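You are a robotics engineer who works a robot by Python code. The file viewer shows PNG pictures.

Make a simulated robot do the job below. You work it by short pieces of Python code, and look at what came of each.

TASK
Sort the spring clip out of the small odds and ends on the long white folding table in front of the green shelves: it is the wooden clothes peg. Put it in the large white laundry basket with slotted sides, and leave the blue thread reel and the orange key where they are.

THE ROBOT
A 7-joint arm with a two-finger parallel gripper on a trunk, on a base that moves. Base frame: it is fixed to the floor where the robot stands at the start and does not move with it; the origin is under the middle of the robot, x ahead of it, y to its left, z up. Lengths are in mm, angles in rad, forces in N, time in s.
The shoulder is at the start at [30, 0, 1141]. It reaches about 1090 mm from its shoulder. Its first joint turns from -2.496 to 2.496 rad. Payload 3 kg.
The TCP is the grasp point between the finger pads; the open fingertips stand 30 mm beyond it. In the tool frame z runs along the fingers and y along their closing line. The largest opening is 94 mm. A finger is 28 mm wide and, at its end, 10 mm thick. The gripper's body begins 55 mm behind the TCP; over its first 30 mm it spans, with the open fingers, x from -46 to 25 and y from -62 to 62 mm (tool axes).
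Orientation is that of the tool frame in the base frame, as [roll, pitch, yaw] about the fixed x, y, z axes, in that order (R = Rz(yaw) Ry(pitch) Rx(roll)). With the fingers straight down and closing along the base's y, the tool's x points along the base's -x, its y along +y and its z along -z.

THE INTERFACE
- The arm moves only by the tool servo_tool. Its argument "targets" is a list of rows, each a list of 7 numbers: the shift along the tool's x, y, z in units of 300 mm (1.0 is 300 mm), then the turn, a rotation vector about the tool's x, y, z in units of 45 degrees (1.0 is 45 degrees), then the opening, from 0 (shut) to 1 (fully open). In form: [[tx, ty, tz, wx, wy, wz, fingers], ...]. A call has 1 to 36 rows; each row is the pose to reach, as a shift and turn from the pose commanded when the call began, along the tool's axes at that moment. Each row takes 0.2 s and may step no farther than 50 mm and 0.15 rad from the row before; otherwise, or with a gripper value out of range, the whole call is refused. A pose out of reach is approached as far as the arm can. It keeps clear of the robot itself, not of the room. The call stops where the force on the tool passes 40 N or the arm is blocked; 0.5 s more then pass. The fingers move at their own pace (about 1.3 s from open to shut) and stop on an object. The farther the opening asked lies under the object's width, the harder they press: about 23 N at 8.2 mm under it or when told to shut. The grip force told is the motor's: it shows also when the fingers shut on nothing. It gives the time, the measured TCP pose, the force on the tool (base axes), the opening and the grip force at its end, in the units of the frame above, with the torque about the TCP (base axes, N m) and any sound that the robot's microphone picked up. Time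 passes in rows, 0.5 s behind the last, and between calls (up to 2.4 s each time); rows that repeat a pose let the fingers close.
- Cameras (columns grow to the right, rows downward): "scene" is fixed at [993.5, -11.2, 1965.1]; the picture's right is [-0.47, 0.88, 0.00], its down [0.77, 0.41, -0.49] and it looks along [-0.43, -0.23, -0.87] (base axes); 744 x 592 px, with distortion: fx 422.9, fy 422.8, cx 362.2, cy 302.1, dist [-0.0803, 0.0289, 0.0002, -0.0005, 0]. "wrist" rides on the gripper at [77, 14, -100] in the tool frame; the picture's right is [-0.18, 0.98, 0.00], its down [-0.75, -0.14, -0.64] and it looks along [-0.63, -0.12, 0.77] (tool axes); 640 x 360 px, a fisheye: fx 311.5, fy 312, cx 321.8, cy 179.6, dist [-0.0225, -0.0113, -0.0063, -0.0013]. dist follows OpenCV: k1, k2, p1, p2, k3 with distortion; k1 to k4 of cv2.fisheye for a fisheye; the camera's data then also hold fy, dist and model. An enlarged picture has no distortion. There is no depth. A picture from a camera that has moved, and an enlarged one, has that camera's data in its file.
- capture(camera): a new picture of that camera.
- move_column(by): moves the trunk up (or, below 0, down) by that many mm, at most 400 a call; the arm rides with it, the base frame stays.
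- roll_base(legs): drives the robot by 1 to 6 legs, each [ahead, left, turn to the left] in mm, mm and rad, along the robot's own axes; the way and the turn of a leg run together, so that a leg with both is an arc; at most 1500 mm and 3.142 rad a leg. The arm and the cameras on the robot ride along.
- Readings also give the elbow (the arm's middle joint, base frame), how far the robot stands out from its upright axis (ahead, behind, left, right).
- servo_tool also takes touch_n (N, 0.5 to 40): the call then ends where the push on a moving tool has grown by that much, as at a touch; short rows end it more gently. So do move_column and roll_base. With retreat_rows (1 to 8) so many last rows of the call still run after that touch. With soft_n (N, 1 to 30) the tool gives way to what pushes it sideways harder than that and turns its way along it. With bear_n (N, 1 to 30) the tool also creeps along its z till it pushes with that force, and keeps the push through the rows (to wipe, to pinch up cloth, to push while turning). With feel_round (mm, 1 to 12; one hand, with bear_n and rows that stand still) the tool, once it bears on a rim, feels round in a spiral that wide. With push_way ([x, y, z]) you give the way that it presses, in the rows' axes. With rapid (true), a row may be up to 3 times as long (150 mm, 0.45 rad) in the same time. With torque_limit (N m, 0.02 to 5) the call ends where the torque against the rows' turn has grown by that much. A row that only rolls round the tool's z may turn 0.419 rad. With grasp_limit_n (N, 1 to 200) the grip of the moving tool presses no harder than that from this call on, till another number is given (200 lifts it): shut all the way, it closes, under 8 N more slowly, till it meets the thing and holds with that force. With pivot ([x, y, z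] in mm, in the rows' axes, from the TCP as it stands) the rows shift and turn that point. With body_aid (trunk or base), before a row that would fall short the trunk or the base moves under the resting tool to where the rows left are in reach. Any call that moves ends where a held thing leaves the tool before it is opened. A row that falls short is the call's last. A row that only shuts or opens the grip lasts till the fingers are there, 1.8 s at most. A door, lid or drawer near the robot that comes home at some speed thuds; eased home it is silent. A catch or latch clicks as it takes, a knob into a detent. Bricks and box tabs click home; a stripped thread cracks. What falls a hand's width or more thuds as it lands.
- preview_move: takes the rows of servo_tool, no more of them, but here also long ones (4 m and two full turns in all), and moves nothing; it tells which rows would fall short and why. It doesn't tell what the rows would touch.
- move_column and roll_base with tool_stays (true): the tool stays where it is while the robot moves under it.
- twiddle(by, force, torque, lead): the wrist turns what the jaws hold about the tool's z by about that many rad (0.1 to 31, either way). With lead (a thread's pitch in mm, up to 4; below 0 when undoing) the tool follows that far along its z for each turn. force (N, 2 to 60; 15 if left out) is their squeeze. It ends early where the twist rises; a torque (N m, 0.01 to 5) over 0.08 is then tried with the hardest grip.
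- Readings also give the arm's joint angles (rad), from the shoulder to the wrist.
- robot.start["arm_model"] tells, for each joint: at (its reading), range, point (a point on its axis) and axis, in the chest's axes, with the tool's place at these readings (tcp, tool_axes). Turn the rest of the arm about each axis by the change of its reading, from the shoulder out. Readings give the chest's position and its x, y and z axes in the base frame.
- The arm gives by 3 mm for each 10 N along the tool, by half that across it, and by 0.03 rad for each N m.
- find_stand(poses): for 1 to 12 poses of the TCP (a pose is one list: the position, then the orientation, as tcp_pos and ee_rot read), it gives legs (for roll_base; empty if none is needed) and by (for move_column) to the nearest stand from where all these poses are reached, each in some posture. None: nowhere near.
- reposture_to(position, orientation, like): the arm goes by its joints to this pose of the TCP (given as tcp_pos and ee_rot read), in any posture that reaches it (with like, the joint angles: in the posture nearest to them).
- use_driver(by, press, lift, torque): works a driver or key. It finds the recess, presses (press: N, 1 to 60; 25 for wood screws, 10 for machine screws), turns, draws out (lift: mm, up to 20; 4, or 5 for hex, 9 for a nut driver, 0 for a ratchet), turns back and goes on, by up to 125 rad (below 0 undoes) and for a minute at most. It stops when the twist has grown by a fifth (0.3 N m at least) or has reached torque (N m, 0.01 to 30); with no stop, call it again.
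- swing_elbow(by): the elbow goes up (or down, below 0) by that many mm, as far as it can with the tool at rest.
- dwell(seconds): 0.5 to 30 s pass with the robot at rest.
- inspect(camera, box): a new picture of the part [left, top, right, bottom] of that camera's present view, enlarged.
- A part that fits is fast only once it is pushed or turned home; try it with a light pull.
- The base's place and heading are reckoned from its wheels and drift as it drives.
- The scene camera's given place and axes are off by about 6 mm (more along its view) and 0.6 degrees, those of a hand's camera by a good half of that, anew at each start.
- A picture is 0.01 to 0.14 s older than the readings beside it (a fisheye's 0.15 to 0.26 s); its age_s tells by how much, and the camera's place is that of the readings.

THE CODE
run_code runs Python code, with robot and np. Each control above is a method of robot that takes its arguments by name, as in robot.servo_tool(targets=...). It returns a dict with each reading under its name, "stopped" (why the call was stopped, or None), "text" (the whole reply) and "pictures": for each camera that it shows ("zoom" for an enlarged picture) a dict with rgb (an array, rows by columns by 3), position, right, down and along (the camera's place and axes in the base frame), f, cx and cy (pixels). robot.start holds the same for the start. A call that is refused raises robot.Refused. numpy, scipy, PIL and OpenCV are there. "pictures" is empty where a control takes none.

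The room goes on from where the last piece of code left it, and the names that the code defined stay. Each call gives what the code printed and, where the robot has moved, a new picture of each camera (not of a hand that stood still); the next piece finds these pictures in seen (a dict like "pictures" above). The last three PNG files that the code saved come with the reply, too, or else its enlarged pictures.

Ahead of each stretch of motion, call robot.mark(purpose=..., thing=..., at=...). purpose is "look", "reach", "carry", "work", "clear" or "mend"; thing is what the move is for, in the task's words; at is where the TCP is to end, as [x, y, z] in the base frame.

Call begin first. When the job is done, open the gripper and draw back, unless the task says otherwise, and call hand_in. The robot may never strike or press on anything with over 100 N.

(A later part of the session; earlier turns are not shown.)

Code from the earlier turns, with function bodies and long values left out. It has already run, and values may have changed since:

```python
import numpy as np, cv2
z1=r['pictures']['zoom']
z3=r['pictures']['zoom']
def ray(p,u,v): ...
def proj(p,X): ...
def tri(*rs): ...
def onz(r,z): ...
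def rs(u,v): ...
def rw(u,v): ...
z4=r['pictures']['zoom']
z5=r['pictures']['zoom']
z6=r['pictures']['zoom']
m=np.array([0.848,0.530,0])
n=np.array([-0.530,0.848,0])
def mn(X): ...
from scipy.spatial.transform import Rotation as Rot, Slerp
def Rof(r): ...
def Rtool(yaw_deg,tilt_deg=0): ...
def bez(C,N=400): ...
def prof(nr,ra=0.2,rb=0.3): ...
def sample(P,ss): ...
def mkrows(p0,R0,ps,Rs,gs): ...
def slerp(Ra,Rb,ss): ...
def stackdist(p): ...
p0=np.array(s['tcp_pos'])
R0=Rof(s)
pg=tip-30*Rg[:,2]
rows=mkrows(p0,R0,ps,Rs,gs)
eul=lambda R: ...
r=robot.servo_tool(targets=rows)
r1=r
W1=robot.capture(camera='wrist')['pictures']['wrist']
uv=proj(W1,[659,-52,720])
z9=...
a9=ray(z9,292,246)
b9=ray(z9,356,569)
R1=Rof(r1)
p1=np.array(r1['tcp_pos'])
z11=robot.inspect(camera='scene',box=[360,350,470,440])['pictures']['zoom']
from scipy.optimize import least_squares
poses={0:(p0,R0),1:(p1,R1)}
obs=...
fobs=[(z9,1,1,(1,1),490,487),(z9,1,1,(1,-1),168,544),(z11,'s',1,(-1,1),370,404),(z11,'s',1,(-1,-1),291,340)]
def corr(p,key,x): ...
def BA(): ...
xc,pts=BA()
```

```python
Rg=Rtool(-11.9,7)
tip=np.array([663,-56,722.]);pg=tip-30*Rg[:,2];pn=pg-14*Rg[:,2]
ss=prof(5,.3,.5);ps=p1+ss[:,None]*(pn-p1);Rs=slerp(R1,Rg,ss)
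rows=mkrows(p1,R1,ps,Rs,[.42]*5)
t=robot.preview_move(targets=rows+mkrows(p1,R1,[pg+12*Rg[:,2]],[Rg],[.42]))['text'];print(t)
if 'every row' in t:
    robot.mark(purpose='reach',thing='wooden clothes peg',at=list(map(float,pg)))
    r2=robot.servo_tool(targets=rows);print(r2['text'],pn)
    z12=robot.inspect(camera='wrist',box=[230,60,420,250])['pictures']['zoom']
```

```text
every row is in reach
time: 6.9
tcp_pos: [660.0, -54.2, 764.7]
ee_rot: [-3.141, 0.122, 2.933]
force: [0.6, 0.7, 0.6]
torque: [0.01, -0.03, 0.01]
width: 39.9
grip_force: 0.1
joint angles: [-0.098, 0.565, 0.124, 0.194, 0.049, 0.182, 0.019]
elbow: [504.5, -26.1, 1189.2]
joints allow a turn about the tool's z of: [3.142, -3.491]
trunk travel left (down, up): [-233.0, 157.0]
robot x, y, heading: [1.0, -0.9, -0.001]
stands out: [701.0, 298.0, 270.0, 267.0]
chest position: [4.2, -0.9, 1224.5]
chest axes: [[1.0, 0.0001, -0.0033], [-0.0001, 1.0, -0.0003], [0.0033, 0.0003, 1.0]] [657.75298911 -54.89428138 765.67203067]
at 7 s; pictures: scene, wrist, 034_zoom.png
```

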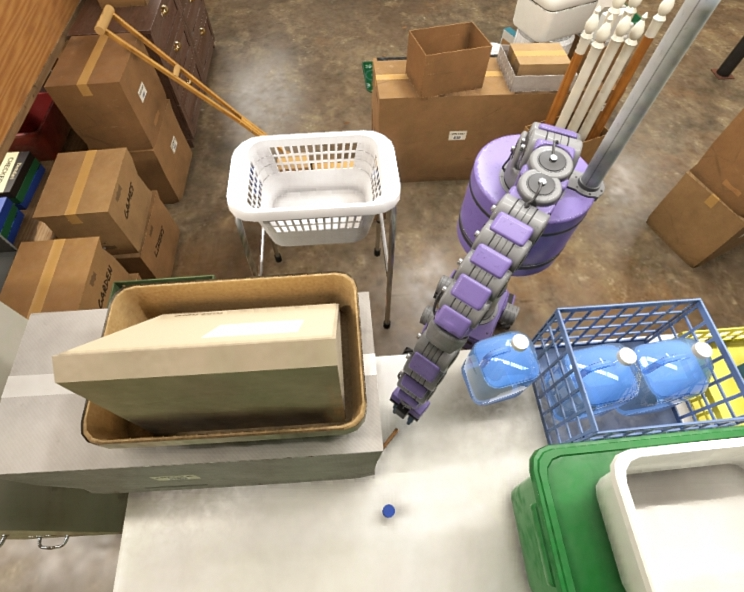

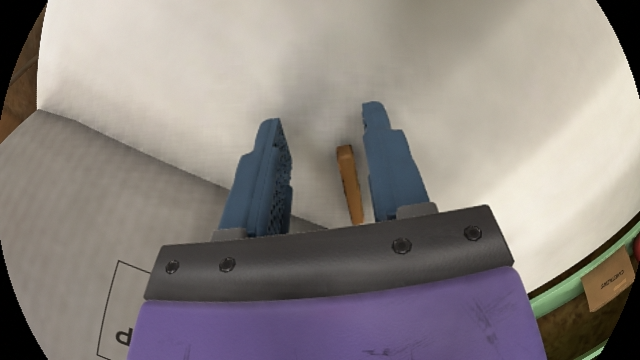

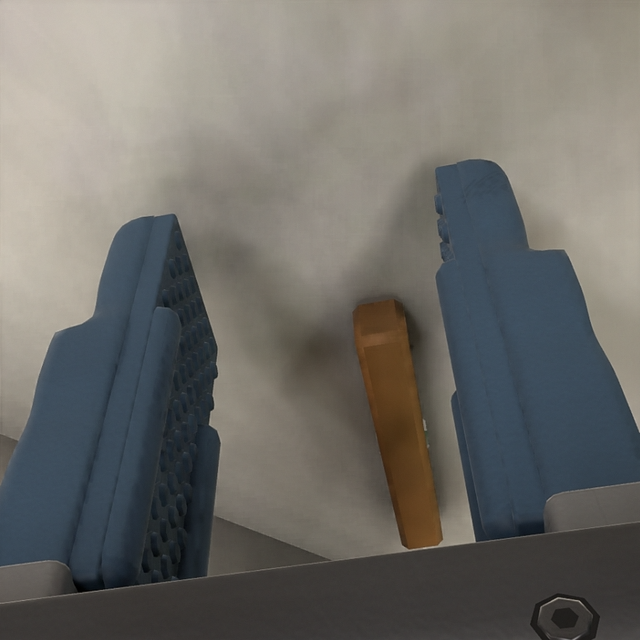

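```python
R2=Rof(r2);p2=np.array(r2['tcp_pos']);poses[2]=(p2,R2)
z13=robot.inspect(camera='scene',box=[345,385,455,475])['pictures']['zoom']
W2=robot.capture(camera='wrist')['pictures']['wrist']
z14=robot.inspect(camera='wrist',box=[290,130,400,240])['pictures']['zoom']
for z in (722,728,734):
    A=onz(ray(corr(z12,2,xc),385,340),z);B=onz(ray(corr(z12,2,xc),423,545),z);print(z,A,B,np.linalg.norm(A-B),mn(A),mn(B))
```

```text
722 [695.9 -54.7 722. ] [765.5 -68.9 722. ] 71.03379477403698 [ 561. -415.  722.] [ 613. -464.  722.]
728 [690.4 -53.3 728. ] [756.9 -66.9 728. ] 67.87643184493422 [ 557. -411.  728.] [ 606. -458.  728.]
734 [684.9 -51.9 734. ] [748.3 -64.9 734. ] 64.71908528401802 [ 553. -407.  734.] [ 600. -452.  734.]
at 7 s; pictures: 036_zoom.png, 038_zoom.png
```

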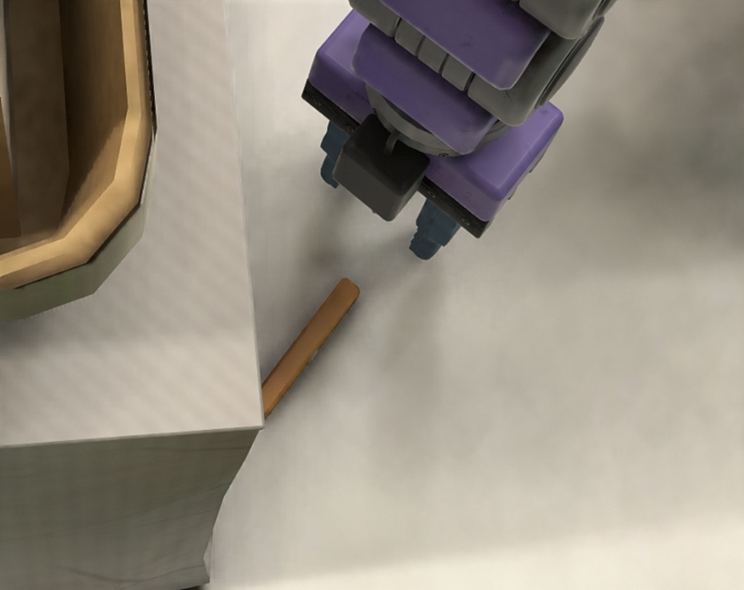

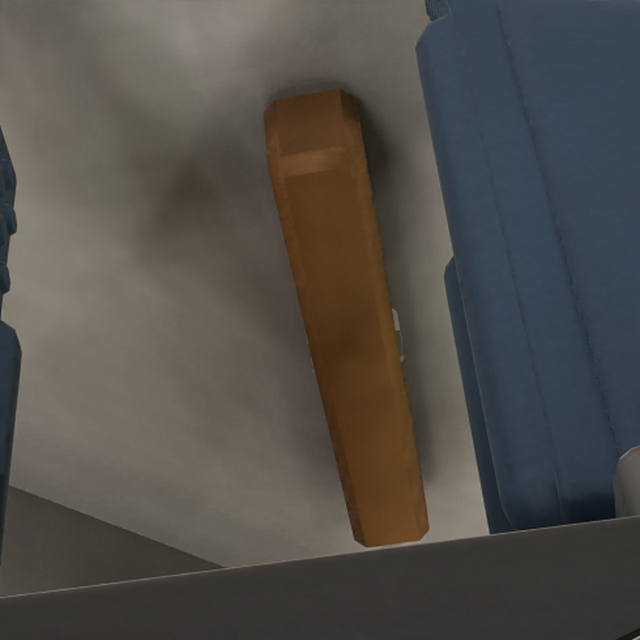

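```python
obs+= [(z13,'s','A2',351,285),(z14,2,'A2',316,162),(W1,1,'c',84,79),(W2,2,'c',38,109),(W1,1,'l',162,189.5),(W2,2,'l',119,261)]
fobs+=[(z13,'s',2,(-1,1),409,250)]
xc,pts=BA()
print({k:mn(v) for k,v in pts.items() if k in('c','l','A2')})
for z in (712,718):
    print('bottom',[mn(onz(ray(corr(W2,2,xc),*q),z)) for q in [(38,109),(80,122),(225,187),(322,227)]])
for z in (1000,1080,1120):
    print('top edge',[mn(onz(ray(corr(z13,'s',xc),*q),z)) for q in [(219,0),(240,210),(264,428)]])
X=onz(ray(corr(z13,'s',xc),302,93),822);print('body corner',mn(X),R2.T@(X-p2))
body=np.array([[-25,-62,-55],[-25,-62,-110],[-46,-20,-55],[-14,-38,0],[-14,-30,30],[-45,-45,-150],[-50,-50,-250]])
for tl in (7,12,15,20):
  for al in (22,28,34):
    R=Rtool(-11.6,tl);d=np.array([np.cos(np.radians(-11.6)),np.sin(np.radians(-11.6)),0])
    tp=pts['A2']+al*d;q=tp-30*R[:,2]
    print(tl,al,((q+body@R.T)@n).round())
```

```text
12.448020543888356 [-2.93620e+00 -3.64970e+00 -3.11230e+00 -1.00000e-03 -2.10000e-03
  2.40000e-03  5.29480e+00 -2.81880e+00 -2.23770e+00 -4.60000e-03
 -5.40000e-03  2.70000e-03  1.36599e+01]
A [629.1 -49.  728. ] [1.  0.8 3.2]
A2 [702.1 -56.8 714.7] [1.5 0.9 2.9]
B [696.2 -62.9 731.1] [1.4 1.  3.1]
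b1 [   2.2 -950.8  843.4] [ 6.  14.2 11.8]
b2 [   4.1 -925.8  728.1] [ 6.3 13.6 14.6]
b3 [  93.4 -974.2  840.5] [ 3.8 12.   9.7]
b4 [  94.3 -949.5  726. ] [ 4.1 11.6 11.9]
c [ 558.  -250.9  707.5] [1.5 4.6 3.8]
kh [471.  -36.  728.4] [1.4 1.6 3.2]
kt [544.5 -18.8 727.6] [1.4 1.5 3.3]
l [ 655.4 -183.5  789. ] [2.2 3.1 2.5]
{'A2': array([ 565., -420.,  715.]), 'c': array([ 340., -509.,  708.]), 'l': array([ 459., -503.,  789.])}
bottom [array([ 344., -503.,  712.]), array([ 391., -494.,  712.]), array([ 513., -493.,  712.]), array([ 600., -494.,  712.])]
bottom [array([ 349., -495.,  718.]), array([ 394., -486.,  718.]), array([ 511., -486.,  718.]), array([ 595., -487.,  718.])]
top edge [array([ 521., -484., 1000.]), array([ 598., -483., 1000.]), array([ 672., -481., 1000.])]
top edge [array([ 547., -488., 1080.]), array([ 618., -488., 1080.]), array([ 686., -486., 1080.])]
top edge [array([ 560., -491., 1120.]), array([ 627., -490., 1120.]), array([ 692., -488., 1120.])]
body corner [ 507. -442.  822.] [-21.60176581 -49.86074157 -55.05097786]
7 22 [-490. -486. -474. -470. -467. -484. -482.]
7 28 [-494. -490. -478. -474. -471. -488. -486.]
7 34 [-499. -494. -483. -478. -475. -492. -491.]
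12 22 [-485. -477. -469. -468. -467. -473. -465.]
12 28 [-489. -481. -473. -472. -471. -477. -469.]
12 34 [-493. -485. -477. -476. -475. -481. -473.]
15 22 [-482. -472. -465. -467. -466. -466. -455.]
15 28 [-486. -476. -469. -471. -471. -470. -459.]
15 34 [-490. -480. -474. -475. -475. -474. -463.]
20 22 [-476. -463. -460. -465. -466. -455. -438.]
20 28 [-481. -468. -464. -469. -470. -459. -442.]
20 34 [-485. -472. -468. -473. -474. -463. -446.]
at 7 s; pictures: none, as the robot has not moved
```

```python
obs+=[(z14,2,'B2',396,544)]
def BA2(verbose=True):
    names=sorted({o[2] for o in obs})
    X0=[]
    for nm in names:
        rr=[ray(o[0],o[3],o[4]) for o in obs if o[2]==nm]
        X0+=list(tri(*rr)[0] if len(rr)>1 else onz(rr[0],722))
    X0=np.array(X0)
    def res(x,pr=False):
        out=[x[0:3]/5,x[3:6]/0.007,x[6:9]/2.2,x[9:12]/0.004,[(x[12]-12)/2,(x[13]-29)/2]]
        G=lambda nm:x[14+3*names.index(nm):][:3]
        for p,k,nm,u,v in obs:
            X=G(nm);o,d=ray(corr(p,k,x),u,v);D=np.linalg.norm(X-o)
            out.append(np.cross(X-o,d)/(0.5+D*0.0006+(1.5 if nm[0] in'bc' else 0)))
            if pr: print(nm,k,np.linalg.norm(np.cross(X-o,d)).round(1),end='; ')
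        for p,k,pk,(sx,sy),u,v in fobs:
            X=poses[pk][0]+poses[pk][1]@np.array([sx*x[12],sy*20,x[13]]);o,d=ray(corr(p,k,x),u,v)
            out.append(np.cross(X-o,d)/(1.0 if k=='s' else .6))
            if pr: print('f',k,np.linalg.norm(np.cross(X-o,d)).round(1),end='; ')
        out.append([(G('A')[2]-G('A2')[2])/.3,(G('B')[2]-G('B2')[2])/.3,(G('A')[2]-G('B')[2])/3,(np.linalg.norm(G('A')-G('B'))-np.linalg.norm(G('A2')-G('B2')))/.5])
        return np.concatenate(out)
    sol=least_squares(res,np.r_[np.zeros(12),12,29,X0],x_scale=np.r_[[1]*3,[.001]*3,[1]*3,[.001]*3,np.ones(2+len(X0))])
    sd=np.sqrt(np.diag(np.linalg.inv(sol.jac.T@sol.jac)))
    res(sol.x,True);print();print(sol.cost,list(sol.x[:14].round(4)))
    out={}
    for i,nm in enumerate(names): out[nm]=sol.x[14+3*i:][:3];print(nm,out[nm].round(1),sd[14+3*i:][:3].round(1))
    return sol.x,out
xc,pts=BA2()
for q in [(302,93),(479,238)]:
    X=onz(ray(corr(z13,'s',xc),*q),822);print('body corner',mn(X),R2.T@(X-p2))
print(onz(ray(corr(z12,2,xc),385,340),722),onz(ray(corr(z14,2,xc),316,162),722),onz(ray(corr(z13,'s',xc),351,285),722))
z15=robot.inspect(camera='scene',box=[365,405,425,455])['pictures']['zoom']
z16=robot.inspect(camera='wrist',box=[290,130,400,240])['pictures']['zoom']
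```

```text
kh s 0.3; kh 0 0.2; kt s 0.8; kt 0 0.4; A s 4.8; A 0 1.3; A 1 0.9; B s 2.4; B 1 1.7; b1 s 1.4; b1 0 0.8; b2 s 0.0; b2 0 0.0; b3 s 1.2; b3 0 0.7; b4 s 0.3; b4 0 0.2; A2 s 5.8; A2 2 1.0; c 1 0.0; c 2 0.0; l 1 0.8; l 2 0.7; B2 2 1.2; f 1 0.4; f 1 0.2; f s 1.7; f s 0.8; f s 1.0; 
43.581780016917754 [np.float64(-0.1964), np.float64(0.4178), np.float64(-1.41), np.float64(-0.0048), np.float64(-0.002), np.float64(0.0029), np.float64(6.3721), np.float64(-1.7425), np.float64(-2.4197), np.float64(0.0009), np.float64(0.0016), np.float64(0.0076), np.float64(15.9712), np.float64(29.8007)]
A [631.  -50.3 716.6] [0.8 0.8 2.8]
A2 [698.9 -56.4 716.4] [1.2 0.8 2.8]
B [698.4 -64.8 721.2] [1.2 0.9 2.8]
B2 [766.1 -69.3 721. ] [1.9 1.  2.8]
b1 [  -7.1 -963.3  836.8] [ 5.9 13.7 11.4]
b2 [  -6.6 -940.   717. ] [ 6.2 13.2 14.1]
b3 [  86.5 -985.7  835. ] [ 3.7 11.6  9.4]
b4 [  86.4 -962.4  717. ] [ 4.  11.2 11.5]
c [ 554.4 -251.5  707.3] [ 2.  13.3 10.4]
kh [470.1 -37.2 721.7] [1.2 1.5 3.1]
kt [544.  -20.1 720.2] [1.2 1.3 3.2]
l [ 652.9 -183.3  788.6] [2.1 3.  2.5]
body corner [ 508. -443.  822.] [-23.66719558 -50.03341892 -54.79763539]
body corner [ 575. -376.  822.] [-24.6169253   44.92312058 -54.73746639]
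[693.1 -54.3 722. ] [692.5 -54.9 722. ] [706.1 -56.5 722. ]
at 7 s; pictures: 039_zoom.png, 040_zoom.png
```

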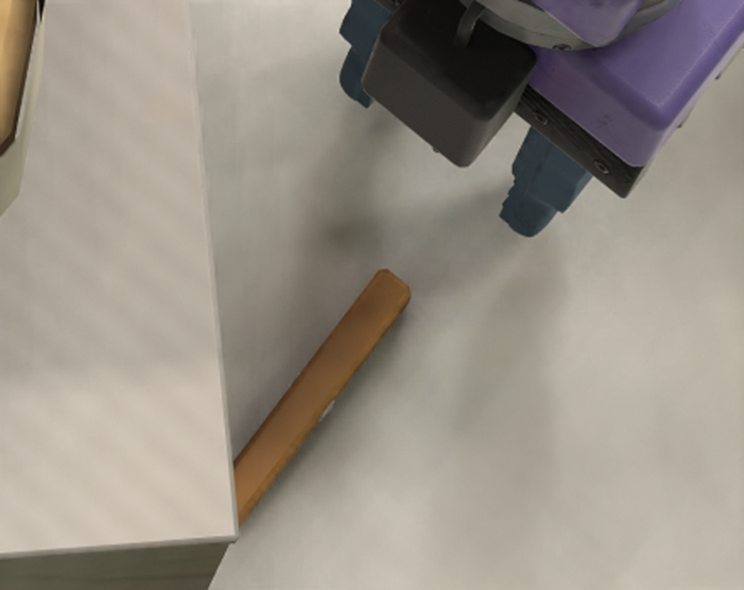

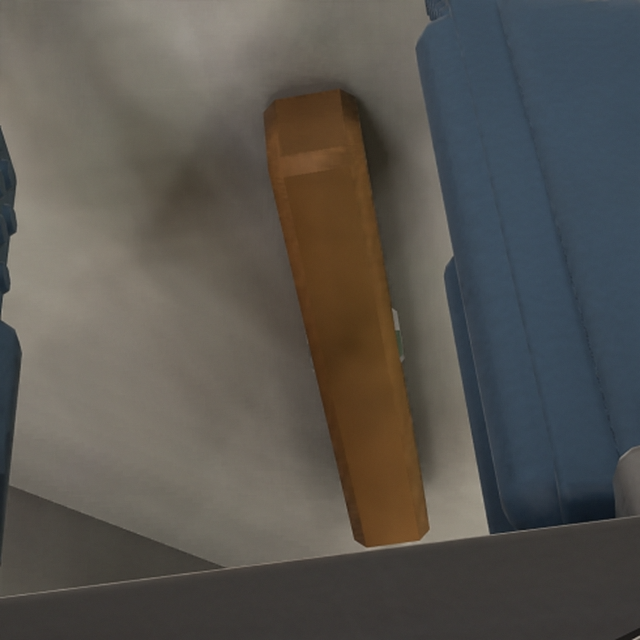

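```python
print(z15['age_s'],z16['age_s'])
r3=robot.dwell(seconds=0.5);print(r3['text'])
R3=Rof(r3);p3=np.array(r3['tcp_pos']);poses[3]=(p3,R3)
z17=robot.inspect(camera='scene',box=[365,405,425,455])['pictures']['zoom']
z18=robot.inspect(camera='wrist',box=[290,130,400,240])['pictures']['zoom']
```

```text
0.093 0.214
time: 7.4
tcp_pos: [659.5, -54.0, 765.0]
ee_rot: [-3.141, 0.122, 2.933]
force: [0.6, -0.8, -0.3]
mean force: [-0.22, -0.24, -0.05]
torque: [0.01, -0.03, 0.01]
width: 39.9
grip_force: 0.1
joint angles: [-0.098, 0.565, 0.124, 0.195, 0.049, 0.18, 0.019]
elbow: [501.9, -25.8, 1186.0]
trunk travel left (down, up): [-233.0, 157.0]
robot x, y, heading: [1.0, -0.9, -0.001]
stands out: [700.0, 298.0, 270.0, 267.0]
chest position: [4.1, -0.9, 1224.5]
chest axes: [[1.0, 0.0, -0.0032], [0.0, 1.0, -0.0003], [0.0032, 0.0003, 1.0]]
at 7 s; pictures: scene, wrist, 042_zoom.png, 043_zoom.png
```

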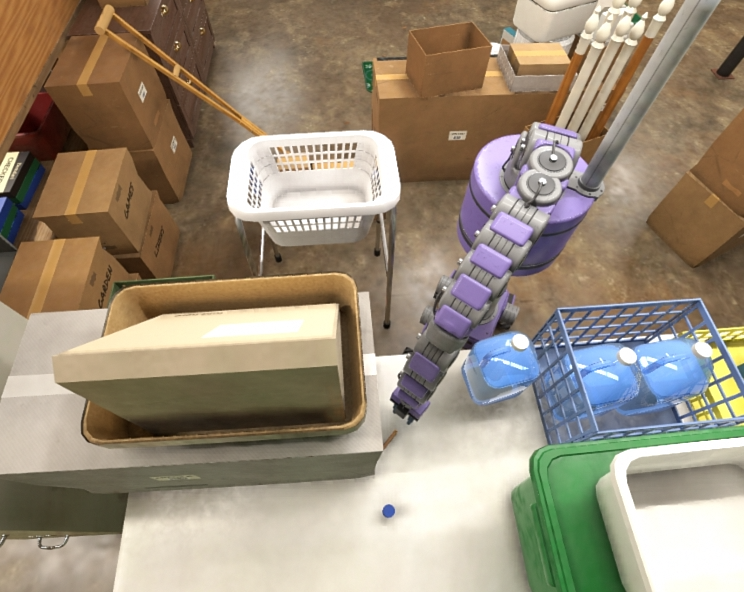

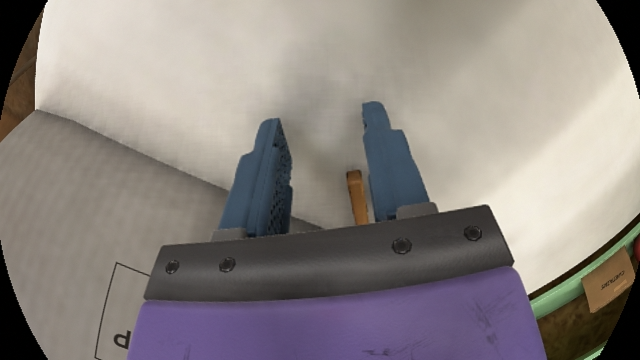

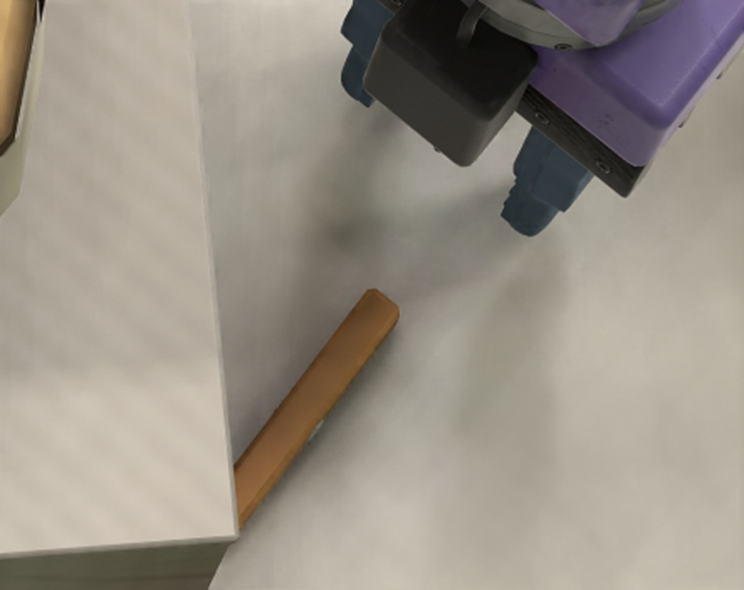

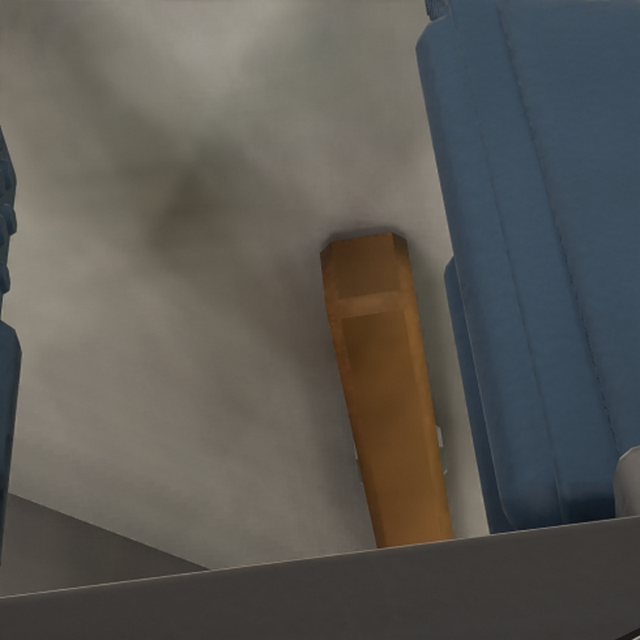

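```python
W3=seen['wrist']
obs=[o for o in obs if o[2] not in('A2','B2') and o[1]!=2]
obs+=[(z17,'s','A2',385,302),(z18,3,'A2',370,304),(W3,3,'c',36,109),(W3,3,'l',116.5,262.5)]
xc,pts=BA()
print({k:mn(v) for k,v in pts.items() if k in('c','l','A2')})
zt=pts['A2'][2]
A=onz(ray(corr(z18,3,xc),370,304),zt);B=onz(ray(corr(z18,3,xc),417,542),zt);print(A,B,np.degrees(np.arctan2(*(B-A)[[1,0]])))
A=onz(ray(corr(z17,'s',xc),385,302),zt);B=onz(ray(corr(z17,'s',xc),237,494),zt);print(A,B,np.degrees(np.arctan2(*(B-A)[[1,0]])))
print('peg bottom',tri(ray(corr(z18,3,xc),362,237),(pts['A2'],np.array([0,0,1.]))))
for z in (712,718):
    print('bottom',[mn(onz(ray(corr(W3,3,xc),*q),z)) for q in [(78,122),(225,188),(320,227)]])
for z in (1000,1080,1120):
    print('top edge',[mn(onz(ray(corr(z13,'s',xc),*q),z)) for q in [(219,0),(240,210),(264,428)]])
for q in [(302,93),(479,238)]:
    X=onz(ray(corr(z13,'s',xc),*q),822);print('body corner',mn(X),R2.T@(X-p2))
```

```text
12.61920904856291 [-2.57300e+00 -3.48740e+00 -2.58380e+00 -9.00000e-04 -2.00000e-03
  3.10000e-03  5.29450e+00 -2.82240e+00 -2.49990e+00 -4.60000e-03
 -4.20000e-03  3.20000e-03  1.37222e+01]
A [629.1 -49.  727.5] [1.  0.8 3.2]
A2 [711.2 -55.2 729.1] [1.5 0.8 2.7]
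B [696.2 -63.  730.9] [1.4 1.  3.1]
b1 [ 9.000e-01 -9.533e+02  8.417e+02] [ 6.  14.2 11.8]
b2 [   2.6 -928.4  725.6] [ 6.3 13.6 14.6]
b3 [  92.6 -976.4  839.1] [ 3.9 12.   9.7]
b4 [  93.3 -951.8  723.9] [ 4.1 11.6 12. ]
c [ 556.7 -241.9  715.6] [1.5 4.4 3.7]
kh [470.8 -36.  728.1] [1.4 1.6 3.2]
kt [544.3 -18.8 727.2] [1.4 1.5 3.3]
l [ 650.8 -177.7  793.6] [2.1 3.  2.4]
{'A2': array([ 574., -424.,  729.]), 'c': array([ 344., -500.,  716.]), 'l': array([ 458., -496.,  794.])}
[711.2 -55.2 729.1] [757.3 -63.8 729.1] -10.567117898085304
[711.2 -55.4 729.1] [769.4 -67.3 729.1] -11.555835597290926
peg bottom (array([711.2, -55.1, 718.8]), [0.1, 0.1])
bottom [array([ 388., -495.,  712.]), array([ 513., -494.,  712.]), array([ 598., -495.,  712.])]
bottom [array([ 392., -488.,  718.]), array([ 511., -487.,  718.]), array([ 593., -488.,  718.])]
top edge [array([ 521., -484., 1000.]), array([ 598., -483., 1000.]), array([ 672., -481., 1000.])]
top edge [array([ 547., -488., 1080.]), array([ 618., -488., 1080.]), array([ 686., -486., 1080.])]
top edge [array([ 560., -491., 1120.]), array([ 627., -490., 1120.]), array([ 693., -488., 1120.])]
body corner [ 507. -442.  822.] [-21.67831657 -49.74219537 -55.04166231]
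body corner [ 573. -374.  822.] [-22.47494477  44.97725172 -55.00012441]
at 7 s; pictures: none, as the robot has not moved
```

```python
Rg=Rtool(-12,22);d=np.array([np.cos(np.radians(-11.3)),np.sin(np.radians(-11.3)),0])
tip=pts['A2']+22*d;tip[2]=724.3
pg=tip-30*Rg[:,2];pn=pg-11*Rg[:,2]
body=np.array([[-23,-52,-55],[-25,-52,-110],[-46,-20,-55],[-14,-33,15],[-14,-24,30],[-45,-45,-150],[-50,-50,-250]])
print(pg,pn,((pg+body@Rg.T)@n).round())
P=bez([p3,(p3+pn)/2+[10,0,14],pn]);ss=prof(6,.3,.4);ps=sample(P,ss);Rs=slerp(R3,Rg,ss/0.9)
rows=mkrows(p3,R3,ps,Rs,[.31]*6)
t=robot.preview_move(targets=rows+mkrows(p3,R3,[pg+10*Rg[:,2]],[Rg],[.31]))['text'];print(t)
if 'every row' in t:
    robot.mark(purpose='reach',thing='wooden clothes peg',at=list(map(float,pg)))
    r4=robot.servo_tool(targets=rows);print(r4['text'],pn)
    R4=Rof(r4);p4=np.array(r4['tcp_pos']);poses[4]=(p4,R4)
    z19=robot.inspect(camera='wrist',box=[230,60,420,250])['pictures']['zoom']
    z20=robot.inspect(camera='scene',box=[345,385,455,475])['pictures']['zoom']
```

```text
[721.80982787 -57.19360074 752.11551564] [717.77920193 -56.33686474 762.31453804] [-469. -456. -461. -468. -465. -453. -434.]
every row is in reach
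time: 9.1
tcp_pos: [716.4, -56.9, 762.5]
ee_rot: [3.141, 0.384, 2.935]
force: [0.1, -0.2, -0.8]
torque: [0.02, 0.0, -0.01]
width: 29.2
grip_force: 0.1
joint angles: [-0.12, 0.583, 0.126, 0.188, 0.049, 0.086, 0.045]
elbow: [500.5, -15.6, 1172.4]
joints allow a turn about the tool's z of: [3.316, -3.665]
trunk travel left (down, up): [-233.0, 157.0]
robot x, y, heading: [1.0, -0.9, -0.001]
stands out: [745.0, 298.0, 270.0, 267.0]
chest position: [4.0, -0.8, 1224.5]
chest axes: [[1.0, 0.0, -0.0032], [0.0, 1.0, -0.0004], [0.0032, 0.0004, 1.0]] [717.77920193 -56.33686474 762.31453804]
at 9 s; pictures: scene, wrist, 047_zoom.png, 048_zoom.png
```

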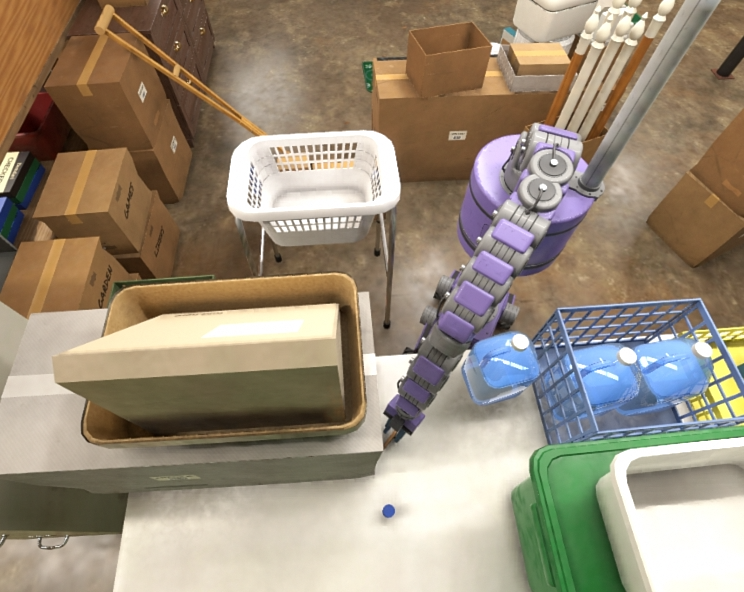

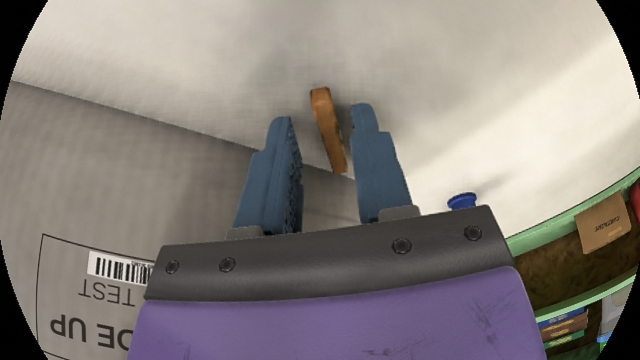

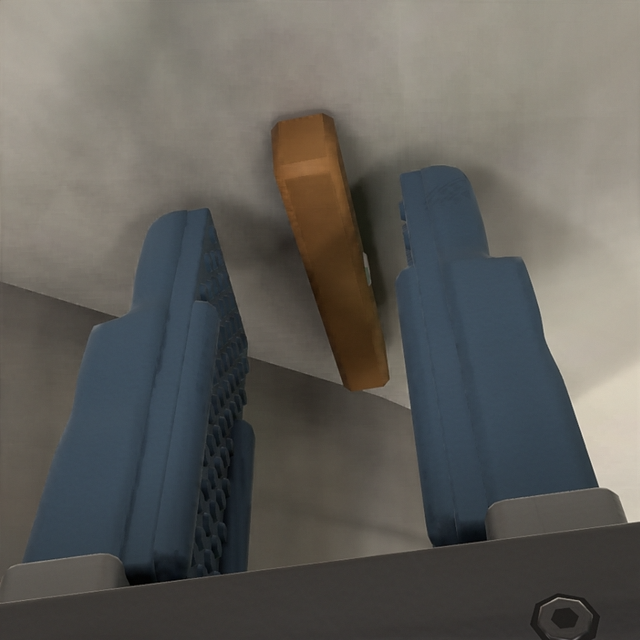

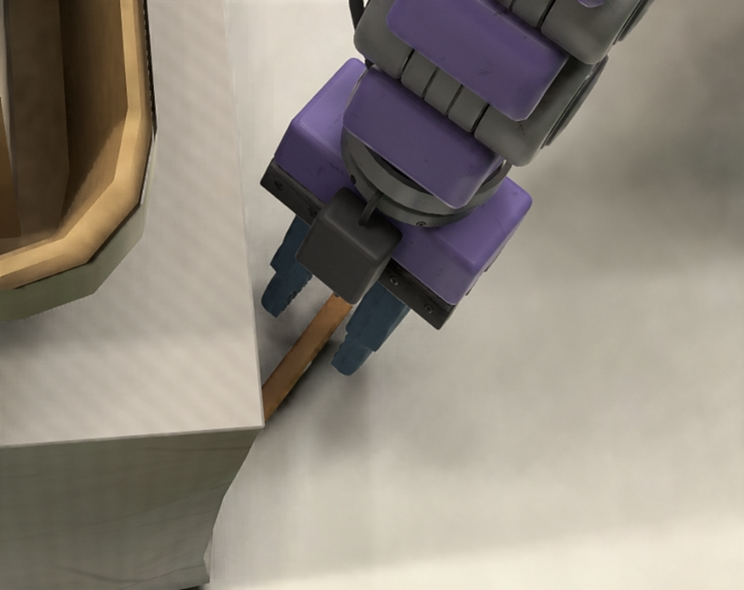

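```python
obs+=[(z19,4,'A2',306,168)]
xc,pts=BA()
zt=pts['A2'][2]
A=onz(ray(corr(z19,4,xc),306,168),zt);B=onz(ray(corr(z19,4,xc),367,388),zt);print(A,B,np.linalg.norm(A-B),R4.T@(A-p4),R4.T@(B-p4))
print('peg bottom',tri(ray(corr(z19,4,xc),301,118),(A,np.array([0,0,1.]))))
print('body corner',mn(onz(ray(corr(z20,'s',xc),260,183),(p4+R4@[-22,-50,-55])[2])))
```

```text
13.40221597634947 [-2.36720e+00 -3.28480e+00 -2.41730e+00 -1.10000e-03 -1.70000e-03
  2.90000e-03  5.49710e+00 -2.71650e+00 -3.14320e+00 -4.40000e-03
 -4.50000e-03  3.30000e-03  1.35505e+01]
A [628.9 -48.9 728. ] [1.  0.8 3.1]
A2 [711.1 -55.4 730.2] [1.5 0.7 2.5]
B [696.1 -62.9 731.3] [1.4 1.  3.1]
b1 [ 9.000e-01 -9.528e+02  8.428e+02] [ 6.  14.2 11.8]
b2 [   2.6 -927.8  726.9] [ 6.3 13.6 14.5]
b3 [  92.5 -975.9  840.1] [ 3.8 12.   9.7]
b4 [  93.2 -951.3  725.1] [ 4.1 11.6 11.9]
c [ 556.5 -241.8  716.2] [1.5 4.4 3.6]
kh [470.8 -36.  728.7] [1.4 1.6 3.2]
kt [544.3 -18.8 727.8] [1.4 1.5 3.3]
l [ 650.6 -177.6  794.3] [2.1 3.  2.3]
[711.7 -55.8 730.2] [781.  -69.6 730.2] 70.66066798438855 [16.57487589  0.09583872 28.1399059 ] [-48.93652975   0.78884655  54.61074782]
peg bottom (array([711.7, -55.8, 720. ]), [0.0, 0.0])
body corner [ 544. -463.  822.]
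at 9 s; pictures: none, as the robot has not moved
```

```python
tip=A+27*d;tip[2]=724
pg=tip-30*Rg[:,2]
pa=pg+[0,0,4]-1.0*d;pb=pg+[0,0,1.5];pc=pg+[0,0,-0.7];pe=pg+[0,0,0.3]
rows=mkrows(p4,R4,[(p4+pa)/2,pa,pb,pc,pe,pe],[Rg]*6,[.31]*4+[0,0])
robot.mark(purpose='reach',thing='wooden clothes peg',at=list(map(float,pg)))
r5=robot.servo_tool(targets=rows,touch_n=3,retreat_rows=2);print(r5['text'],pg)
R5=Rof(r5);p5=np.array(r5['tcp_pos']);poses[5]=(p5,R5)
z21=robot.inspect(camera='wrist',box=[230,40,420,230])['pictures']['zoom']
```

```text
time: 11.0
tcp_pos: [727.2, -59.9, 754.9]
ee_rot: [3.141, 0.381, 2.925]
force: [1.0, 0.5, -0.2]
torque: [0.02, 0.03, 0.01]
width: 8.8
grip_force: 23.1
joint angles: [-0.122, 0.606, 0.122, 0.154, 0.058, 0.11, 0.059]
elbow: [499.0, -14.9, 1153.7]
joints allow a turn about the tool's z of: [3.142, -3.665]
a touch in row 5; it went on from row 6
trunk travel left (down, up): [-233.0, 157.0]
robot x, y, heading: [1.0, -0.9, -0.001]
stands out: [753.0, 298.0, 270.0, 267.0]
chest position: [4.1, -0.7, 1224.5]
chest axes: [[1.0, 0.0, -0.0033], [0.0, 1.0, -0.0005], [0.0033, 0.0005, 1.0]] [727.18397956 -58.75399319 751.81551564]
at 11 s; pictures: scene, wrist, 051_zoom.png
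```

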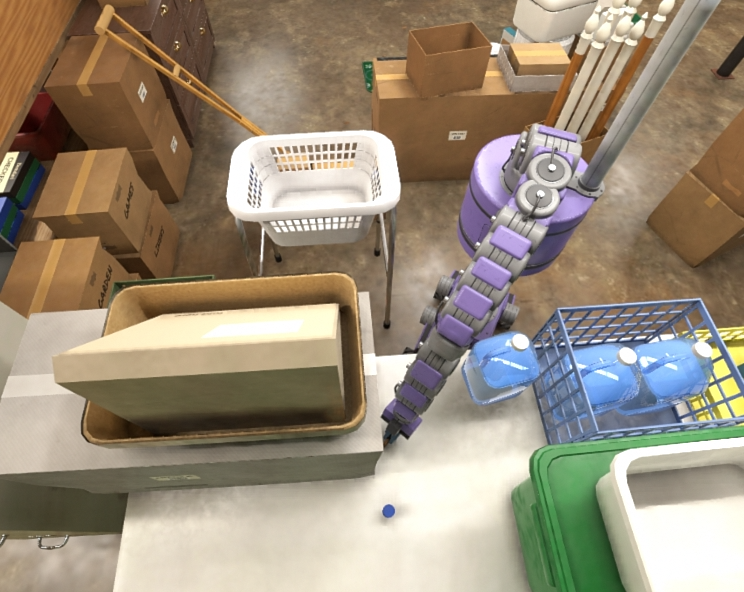

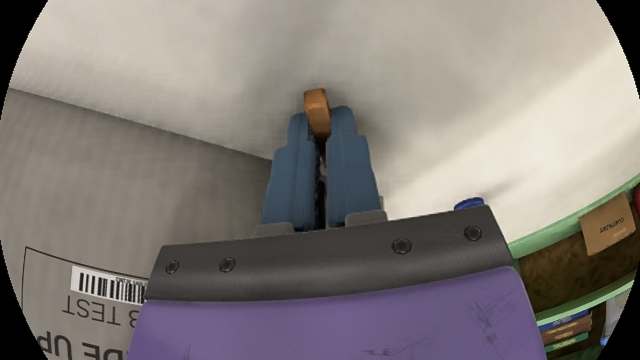

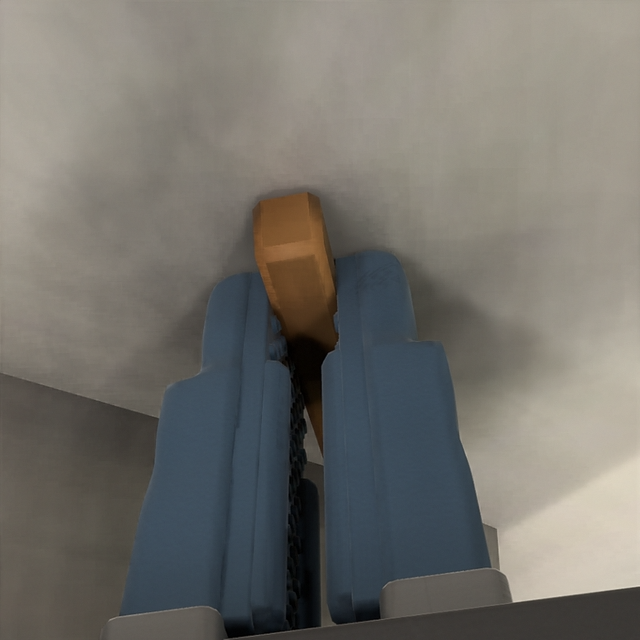

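```python
from scipy.interpolate import CubicSpline
def spl(W,N=600):
    W=np.array(W,float);L=np.r_[0,np.cumsum(np.linalg.norm(np.diff(W,axis=0),axis=1))]
    return CubicSpline(L,W,bc_type='natural')(np.linspace(0,L[-1],N))
pend=-315*m-620*n+[0,0,900]
P=spl([p5,[690,-47,812],[575,-50,945],[405,-190,1035],[260,-420,1055],[125,-615,1005],pend])
ss=prof(32,.22,.2);ps=sample(P,ss)
sm=lambda x:(lambda y:y*y*(3-2*y))(np.clip(x,0,1))
yaw=-12.3+(-70+12.3)*sm((ss-0.1)/0.9)
tl=21.8-12*np.sin(np.pi*ss)**2
Rs=[Rtool(a,b) for a,b in zip(yaw,tl)]
rows=mkrows(p5,R5,ps,Rs,[0]*32)
for a,b,R in zip(np.vstack([p5,ps]),ps,Rs):
    cam=b+R@[95,14,-100]
    print(b.round(),mn(b),round(np.linalg.norm(b-a)),round(min(stackdist(q) for q in b+np.vstack([body,[-42,0,52]])@R.T)),round(np.hypot(cam[0]-440,cam[1]-135)),round(np.hypot(*cam[:2])))
print(robot.preview_move(targets=rows)['text'])
```

```text
[723. -58. 761.] [ 582. -433.  761.] 7 10 224 604
[716. -56. 772.] [ 578. -427.  772.] 13 16 217 597
[706. -52. 788.] [ 571. -418.  788.] 20 25 207 587
[692. -48. 809.] [ 562. -407.  809.] 26 36 195 573
[674. -43. 835.] [ 549. -394.  835.] 32 50 180 555
[651. -40. 865.] [ 531. -379.  865.] 38 65 164 533
[623. -40. 898.] [ 507. -364.  898.] 43 80 149 507
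[593. -44. 929.] [ 479. -352.  929.] 44 92 142 479
[561. -56. 956.] [ 446. -345.  956.] 44 99 146 450
[529. -74. 979.] [ 409. -343.  979.] 44 100 161 421
[497. -97. 998.] [ 370. -345.  998.] 44 97 185 395
[ 466. -124. 1013.] [ 329. -352. 1013.] 44 90 215 372
[ 436. -154. 1024.] [ 289. -361. 1024.] 44 84 248 353
[ 408. -186. 1034.] [ 248. -374. 1034.] 44 96 282 339
[ 382. -220. 1042.] [ 208. -389. 1042.] 44 124 318 331
[ 358. -256. 1047.] [ 168. -407. 1047.] 44 159 354 330
[ 335. -292. 1051.] [ 129. -426. 1051.] 44 198 391 334
[ 313. -330. 1054.] [  91. -446. 1054.] 44 239 427 343
[ 291. -367. 1055.] [  52. -466. 1055.] 44 281 464 356
[ 269. -405. 1055.] [  14. -486. 1055.] 44 322 501 371
[ 246. -442. 1054.] [ -25. -505. 1054.] 44 364 538 390
[ 223. -479. 1052.] [ -65. -524. 1052.] 44 407 575 410
[ 198. -514. 1048.] [-104. -541. 1048.] 44 449 612 432
[ 174. -549. 1039.] [-144. -558. 1039.] 44 491 649 455
[ 149. -583. 1026.] [-182. -573. 1026.] 44 532 686 479
[ 126. -614. 1006.] [-218. -587. 1006.] 44 570 720 503
[ 106. -639.  980.] [-249. -598.  980.] 41 602 750 524
[  90. -658.  955.] [-272. -606.  955.] 35 626 772 540
[  79. -672.  934.] [-289. -612.  934.] 28 644 789 552
[  70. -682.  917.] [-302. -616.  917.] 21 657 802 561
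[  65. -689.  906.] [-311. -619.  906.] 14 666 810 568
[  61. -693.  900.] [-315. -620.  900.] 8 670 815 571
every row is in reach
at 11 s; pictures: scene, wrist
```

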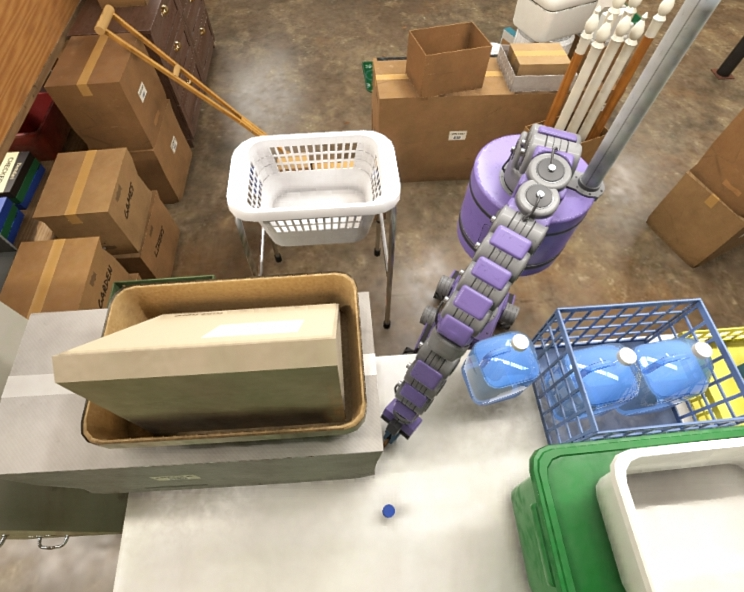

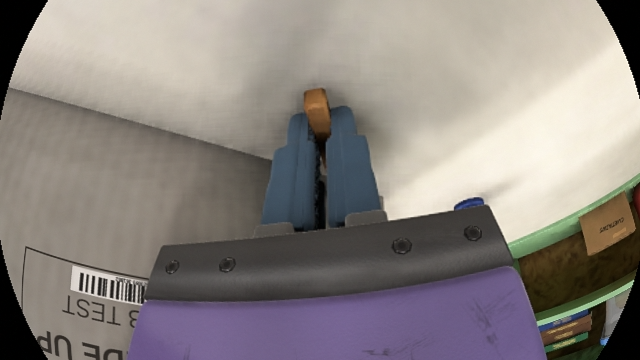

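```python
P=spl([p5,[688,-51,812],[565,-70,950],[400,-195,1035],[260,-420,1055],[125,-615,1005],pend])
ps=sample(P,ss)
rows=mkrows(p5,R5,ps,Rs,[0]*32)
print([(round(min(stackdist(q) for q in b+np.vstack([body,[-42,0,52]])@R.T)),round(np.hypot(*((b+R@[95,14,-100])[:2]-[440,135])))) for b,R in list(zip(ps,Rs))[:16]])
t=robot.preview_move(targets=rows)['text'];print(t)
if 'every row' in t:
    robot.mark(purpose='carry',thing='wooden clothes peg',at=[61.,-693.,660.])
    r6=robot.servo_tool(targets=rows);print(r6['text'])
    R6=Rof(r6);p6=np.array(r6['tcp_pos']);poses[6]=(p6,R6)
    z22=robot.inspect(camera='wrist',box=[140,0,500,260])['pictures']['zoom']
    z23=robot.inspect(camera='scene',box=[210,100,420,280])['pictures']['zoom']
```

```text
[(10, 224), (16, 218), (24, 208), (34, 197), (46, 183), (58, 171), (70, 160), (79, 157), (85, 162), (88, 176), (87, 197), (83, 225), (82, 256), (100, 289), (130, 324), (165, 360)]
every row is in reach
time: 19.0
tcp_pos: [62.0, -692.2, 894.5]
ee_rot: [3.134, 0.379, 1.922]
force: [-0.1, -0.8, 0.2]
torque: [0.02, -0.01, -0.03]
width: 8.8
grip_force: 23.0
joint angles: [1.037, 0.487, 0.401, 0.204, 0.291, 0.182, -0.859]
elbow: [54.5, -450.5, 1278.3]
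joints allow a turn about the tool's z of: [3.84, -2.967]
trunk travel left (down, up): [-233.0, 157.0]
robot x, y, heading: [1.0, -0.9, -0.001]
stands out: [300.0, 300.0, 270.0, 720.0]
chest position: [0.5, -4.0, 1225.8]
chest axes: [[1.0, 0.0, -0.0005], [0.0, 1.0, 0.0038], [0.0005, -0.0038, 1.0]]
at 19 s; pictures: scene, wrist, 057_zoom.png, 058_zoom.png
```

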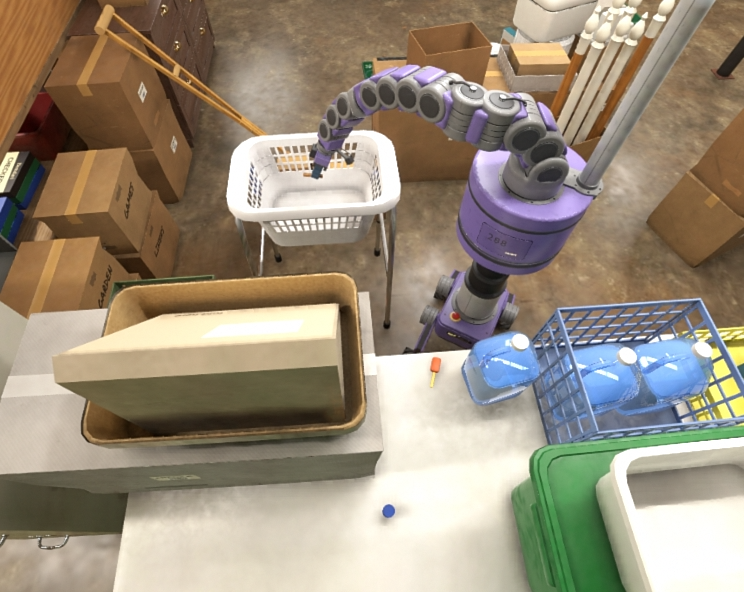

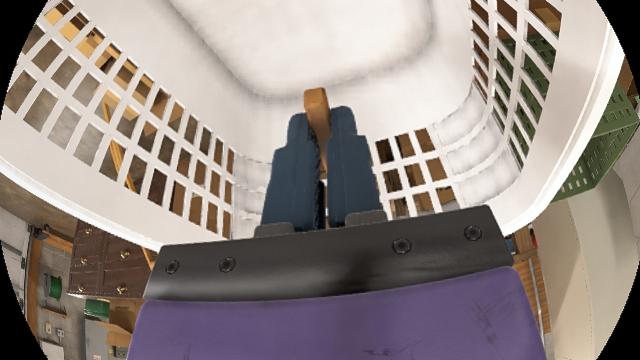

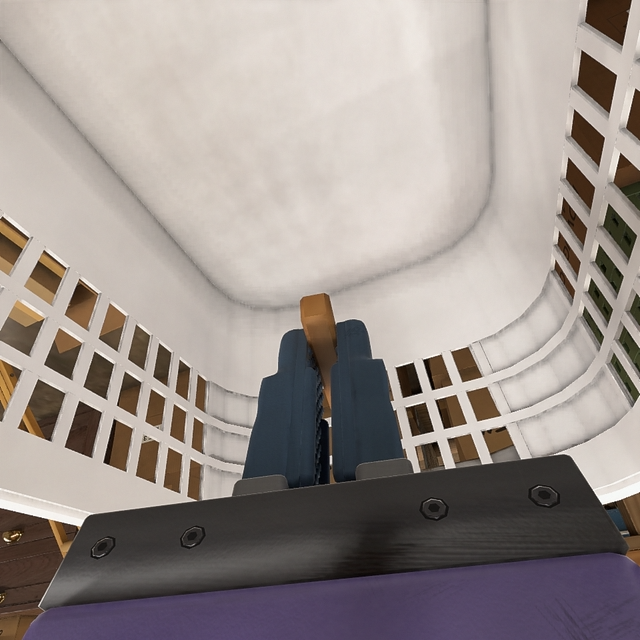

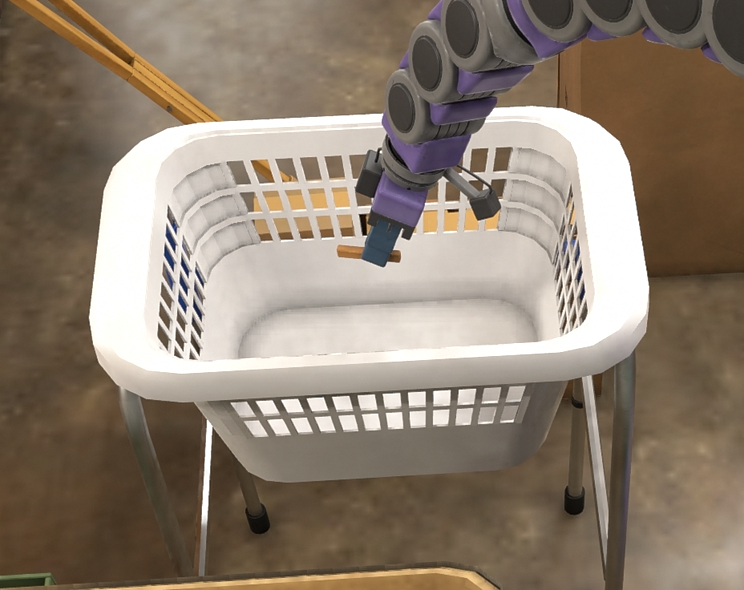

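```python
obs+=[(z22,6,'b2',207,379)]
xc,pts=BA()
for z in (600,615,630,645):
    print(z,'scene',[mn(onz(ray(corr(z23,'s',xc),*q),z)) for q in [(390,303),(300,307),(240,350),(538,335)]],'wrist',[mn(onz(ray(corr(z22,6,xc),*q),z)) for q in [(50,100),(170,238),(390,272),(492,120)]])
print(tri(ray(corr(z4,'s',xc),432,427),ray(corr(z5,0,xc),316,375),ray(corr(z22,6,xc),255,307)))
for z in (880,900): print([mn(onz(ray(corr(z23,'s',xc),*q),z)) for q in [(350,125),(350,358),(155,270),(587,240)]])
for dz in (80,120,160,200,240):
    print(dz,robot.preview_move(targets=mkrows(p6,R6,[p6+[-5,-8,-dz]],[R6],[0]))['text'])
```

```text
14.029806018225937 [-1.72220e+00 -2.91380e+00 -1.78120e+00 -1.40000e-03 -1.60000e-03
  3.10000e-03  5.68220e+00 -2.60390e+00 -3.28090e+00 -4.40000e-03
 -2.80000e-03  4.50000e-03  1.39307e+01]
A [628.9 -49.  726.8] [1.  0.8 3. ]
A2 [711.3 -55.5 729.5] [1.5 0.7 2.5]
B [696.2 -63.1 730.3] [1.4 0.9 3. ]
b1 [  -1.4 -955.8  840.5] [ 5.4 12.4 10. ]
b2 [  -2.2 -933.5  721.4] [3.  8.9 7.4]
b3 [  90.8 -978.6  838.2] [ 3.5 10.5  8.3]
b4 [  91.3 -954.1  722.4] [ 3.8 10.2 10.2]
c [ 555.8 -241.6  716.2] [1.3 4.3 3.6]
kh [470.6 -36.  727.9] [1.4 1.6 3.1]
kt [544.2 -18.9 726.9] [1.4 1.5 3.1]
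l [ 650.  -177.4  794.2] [2.  3.  2.3]
600 scene [array([-499., -636.,  600.]), array([-500., -758.,  600.]), array([-428., -837.,  600.]), array([-427., -439.,  600.])] wrist [array([-495., -586.,  600.]), array([-495., -714.,  600.]), array([-305., -854.,  600.]), array([-190., -736.,  600.])]
615 scene [array([-484., -635.,  615.]), array([-485., -756.,  615.]), array([-414., -834.,  615.]), array([-413., -440.,  615.])] wrist [array([-486., -583.,  615.]), array([-486., -706.,  615.]), array([-304., -840.,  615.]), array([-194., -726.,  615.])]
630 scene [array([-469., -634.,  630.]), array([-471., -753.,  630.]), array([-401., -831.,  630.]), array([-399., -441.,  630.])] wrist [array([-477., -580.,  630.]), array([-477., -697.,  630.]), array([-303., -825.,  630.]), array([-198., -717.,  630.])]
645 scene [array([-455., -633.,  645.]), array([-456., -751.,  645.]), array([-387., -827.,  645.]), array([-385., -442.,  645.])] wrist [array([-468., -576.,  645.]), array([-468., -689.,  645.]), array([-302., -811.,  645.]), array([-201., -708.,  645.])]
(array([  42.9, -937.7,  615.3]), [1.1, 2.6, 1.6])
[array([-513., -658.,  880.]), array([-150., -659.,  880.]), array([-292., -873.,  880.]), array([-305., -394.,  880.])]
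[array([-488., -655.,  900.]), array([-132., -657.,  900.]), array([-272., -867.,  900.]), array([-284., -397.,  900.])]
80 every row is in reach
120 every row is in reach
160 every row is in reach
200 would fall short: row 1 (row 1: joint 2 at its end (1 is at the shoulder); short by 28.0 mm and 0.0 rad; the last pose is in reach with the trunk moved by -50.0 mm; with body_aid the robot looks for a place from which the rows are in reach)
240 would fall short: row 1 (row 1: joint 2 at its end (1 is at the shoulder); short by 65.0 mm and 0.0 rad; the last pose is in reach with the trunk moved by -100.0 mm; with body_aid the robot looks for a place from which the rows are in reach)
at 19 s; pictures: scene, wrist
```

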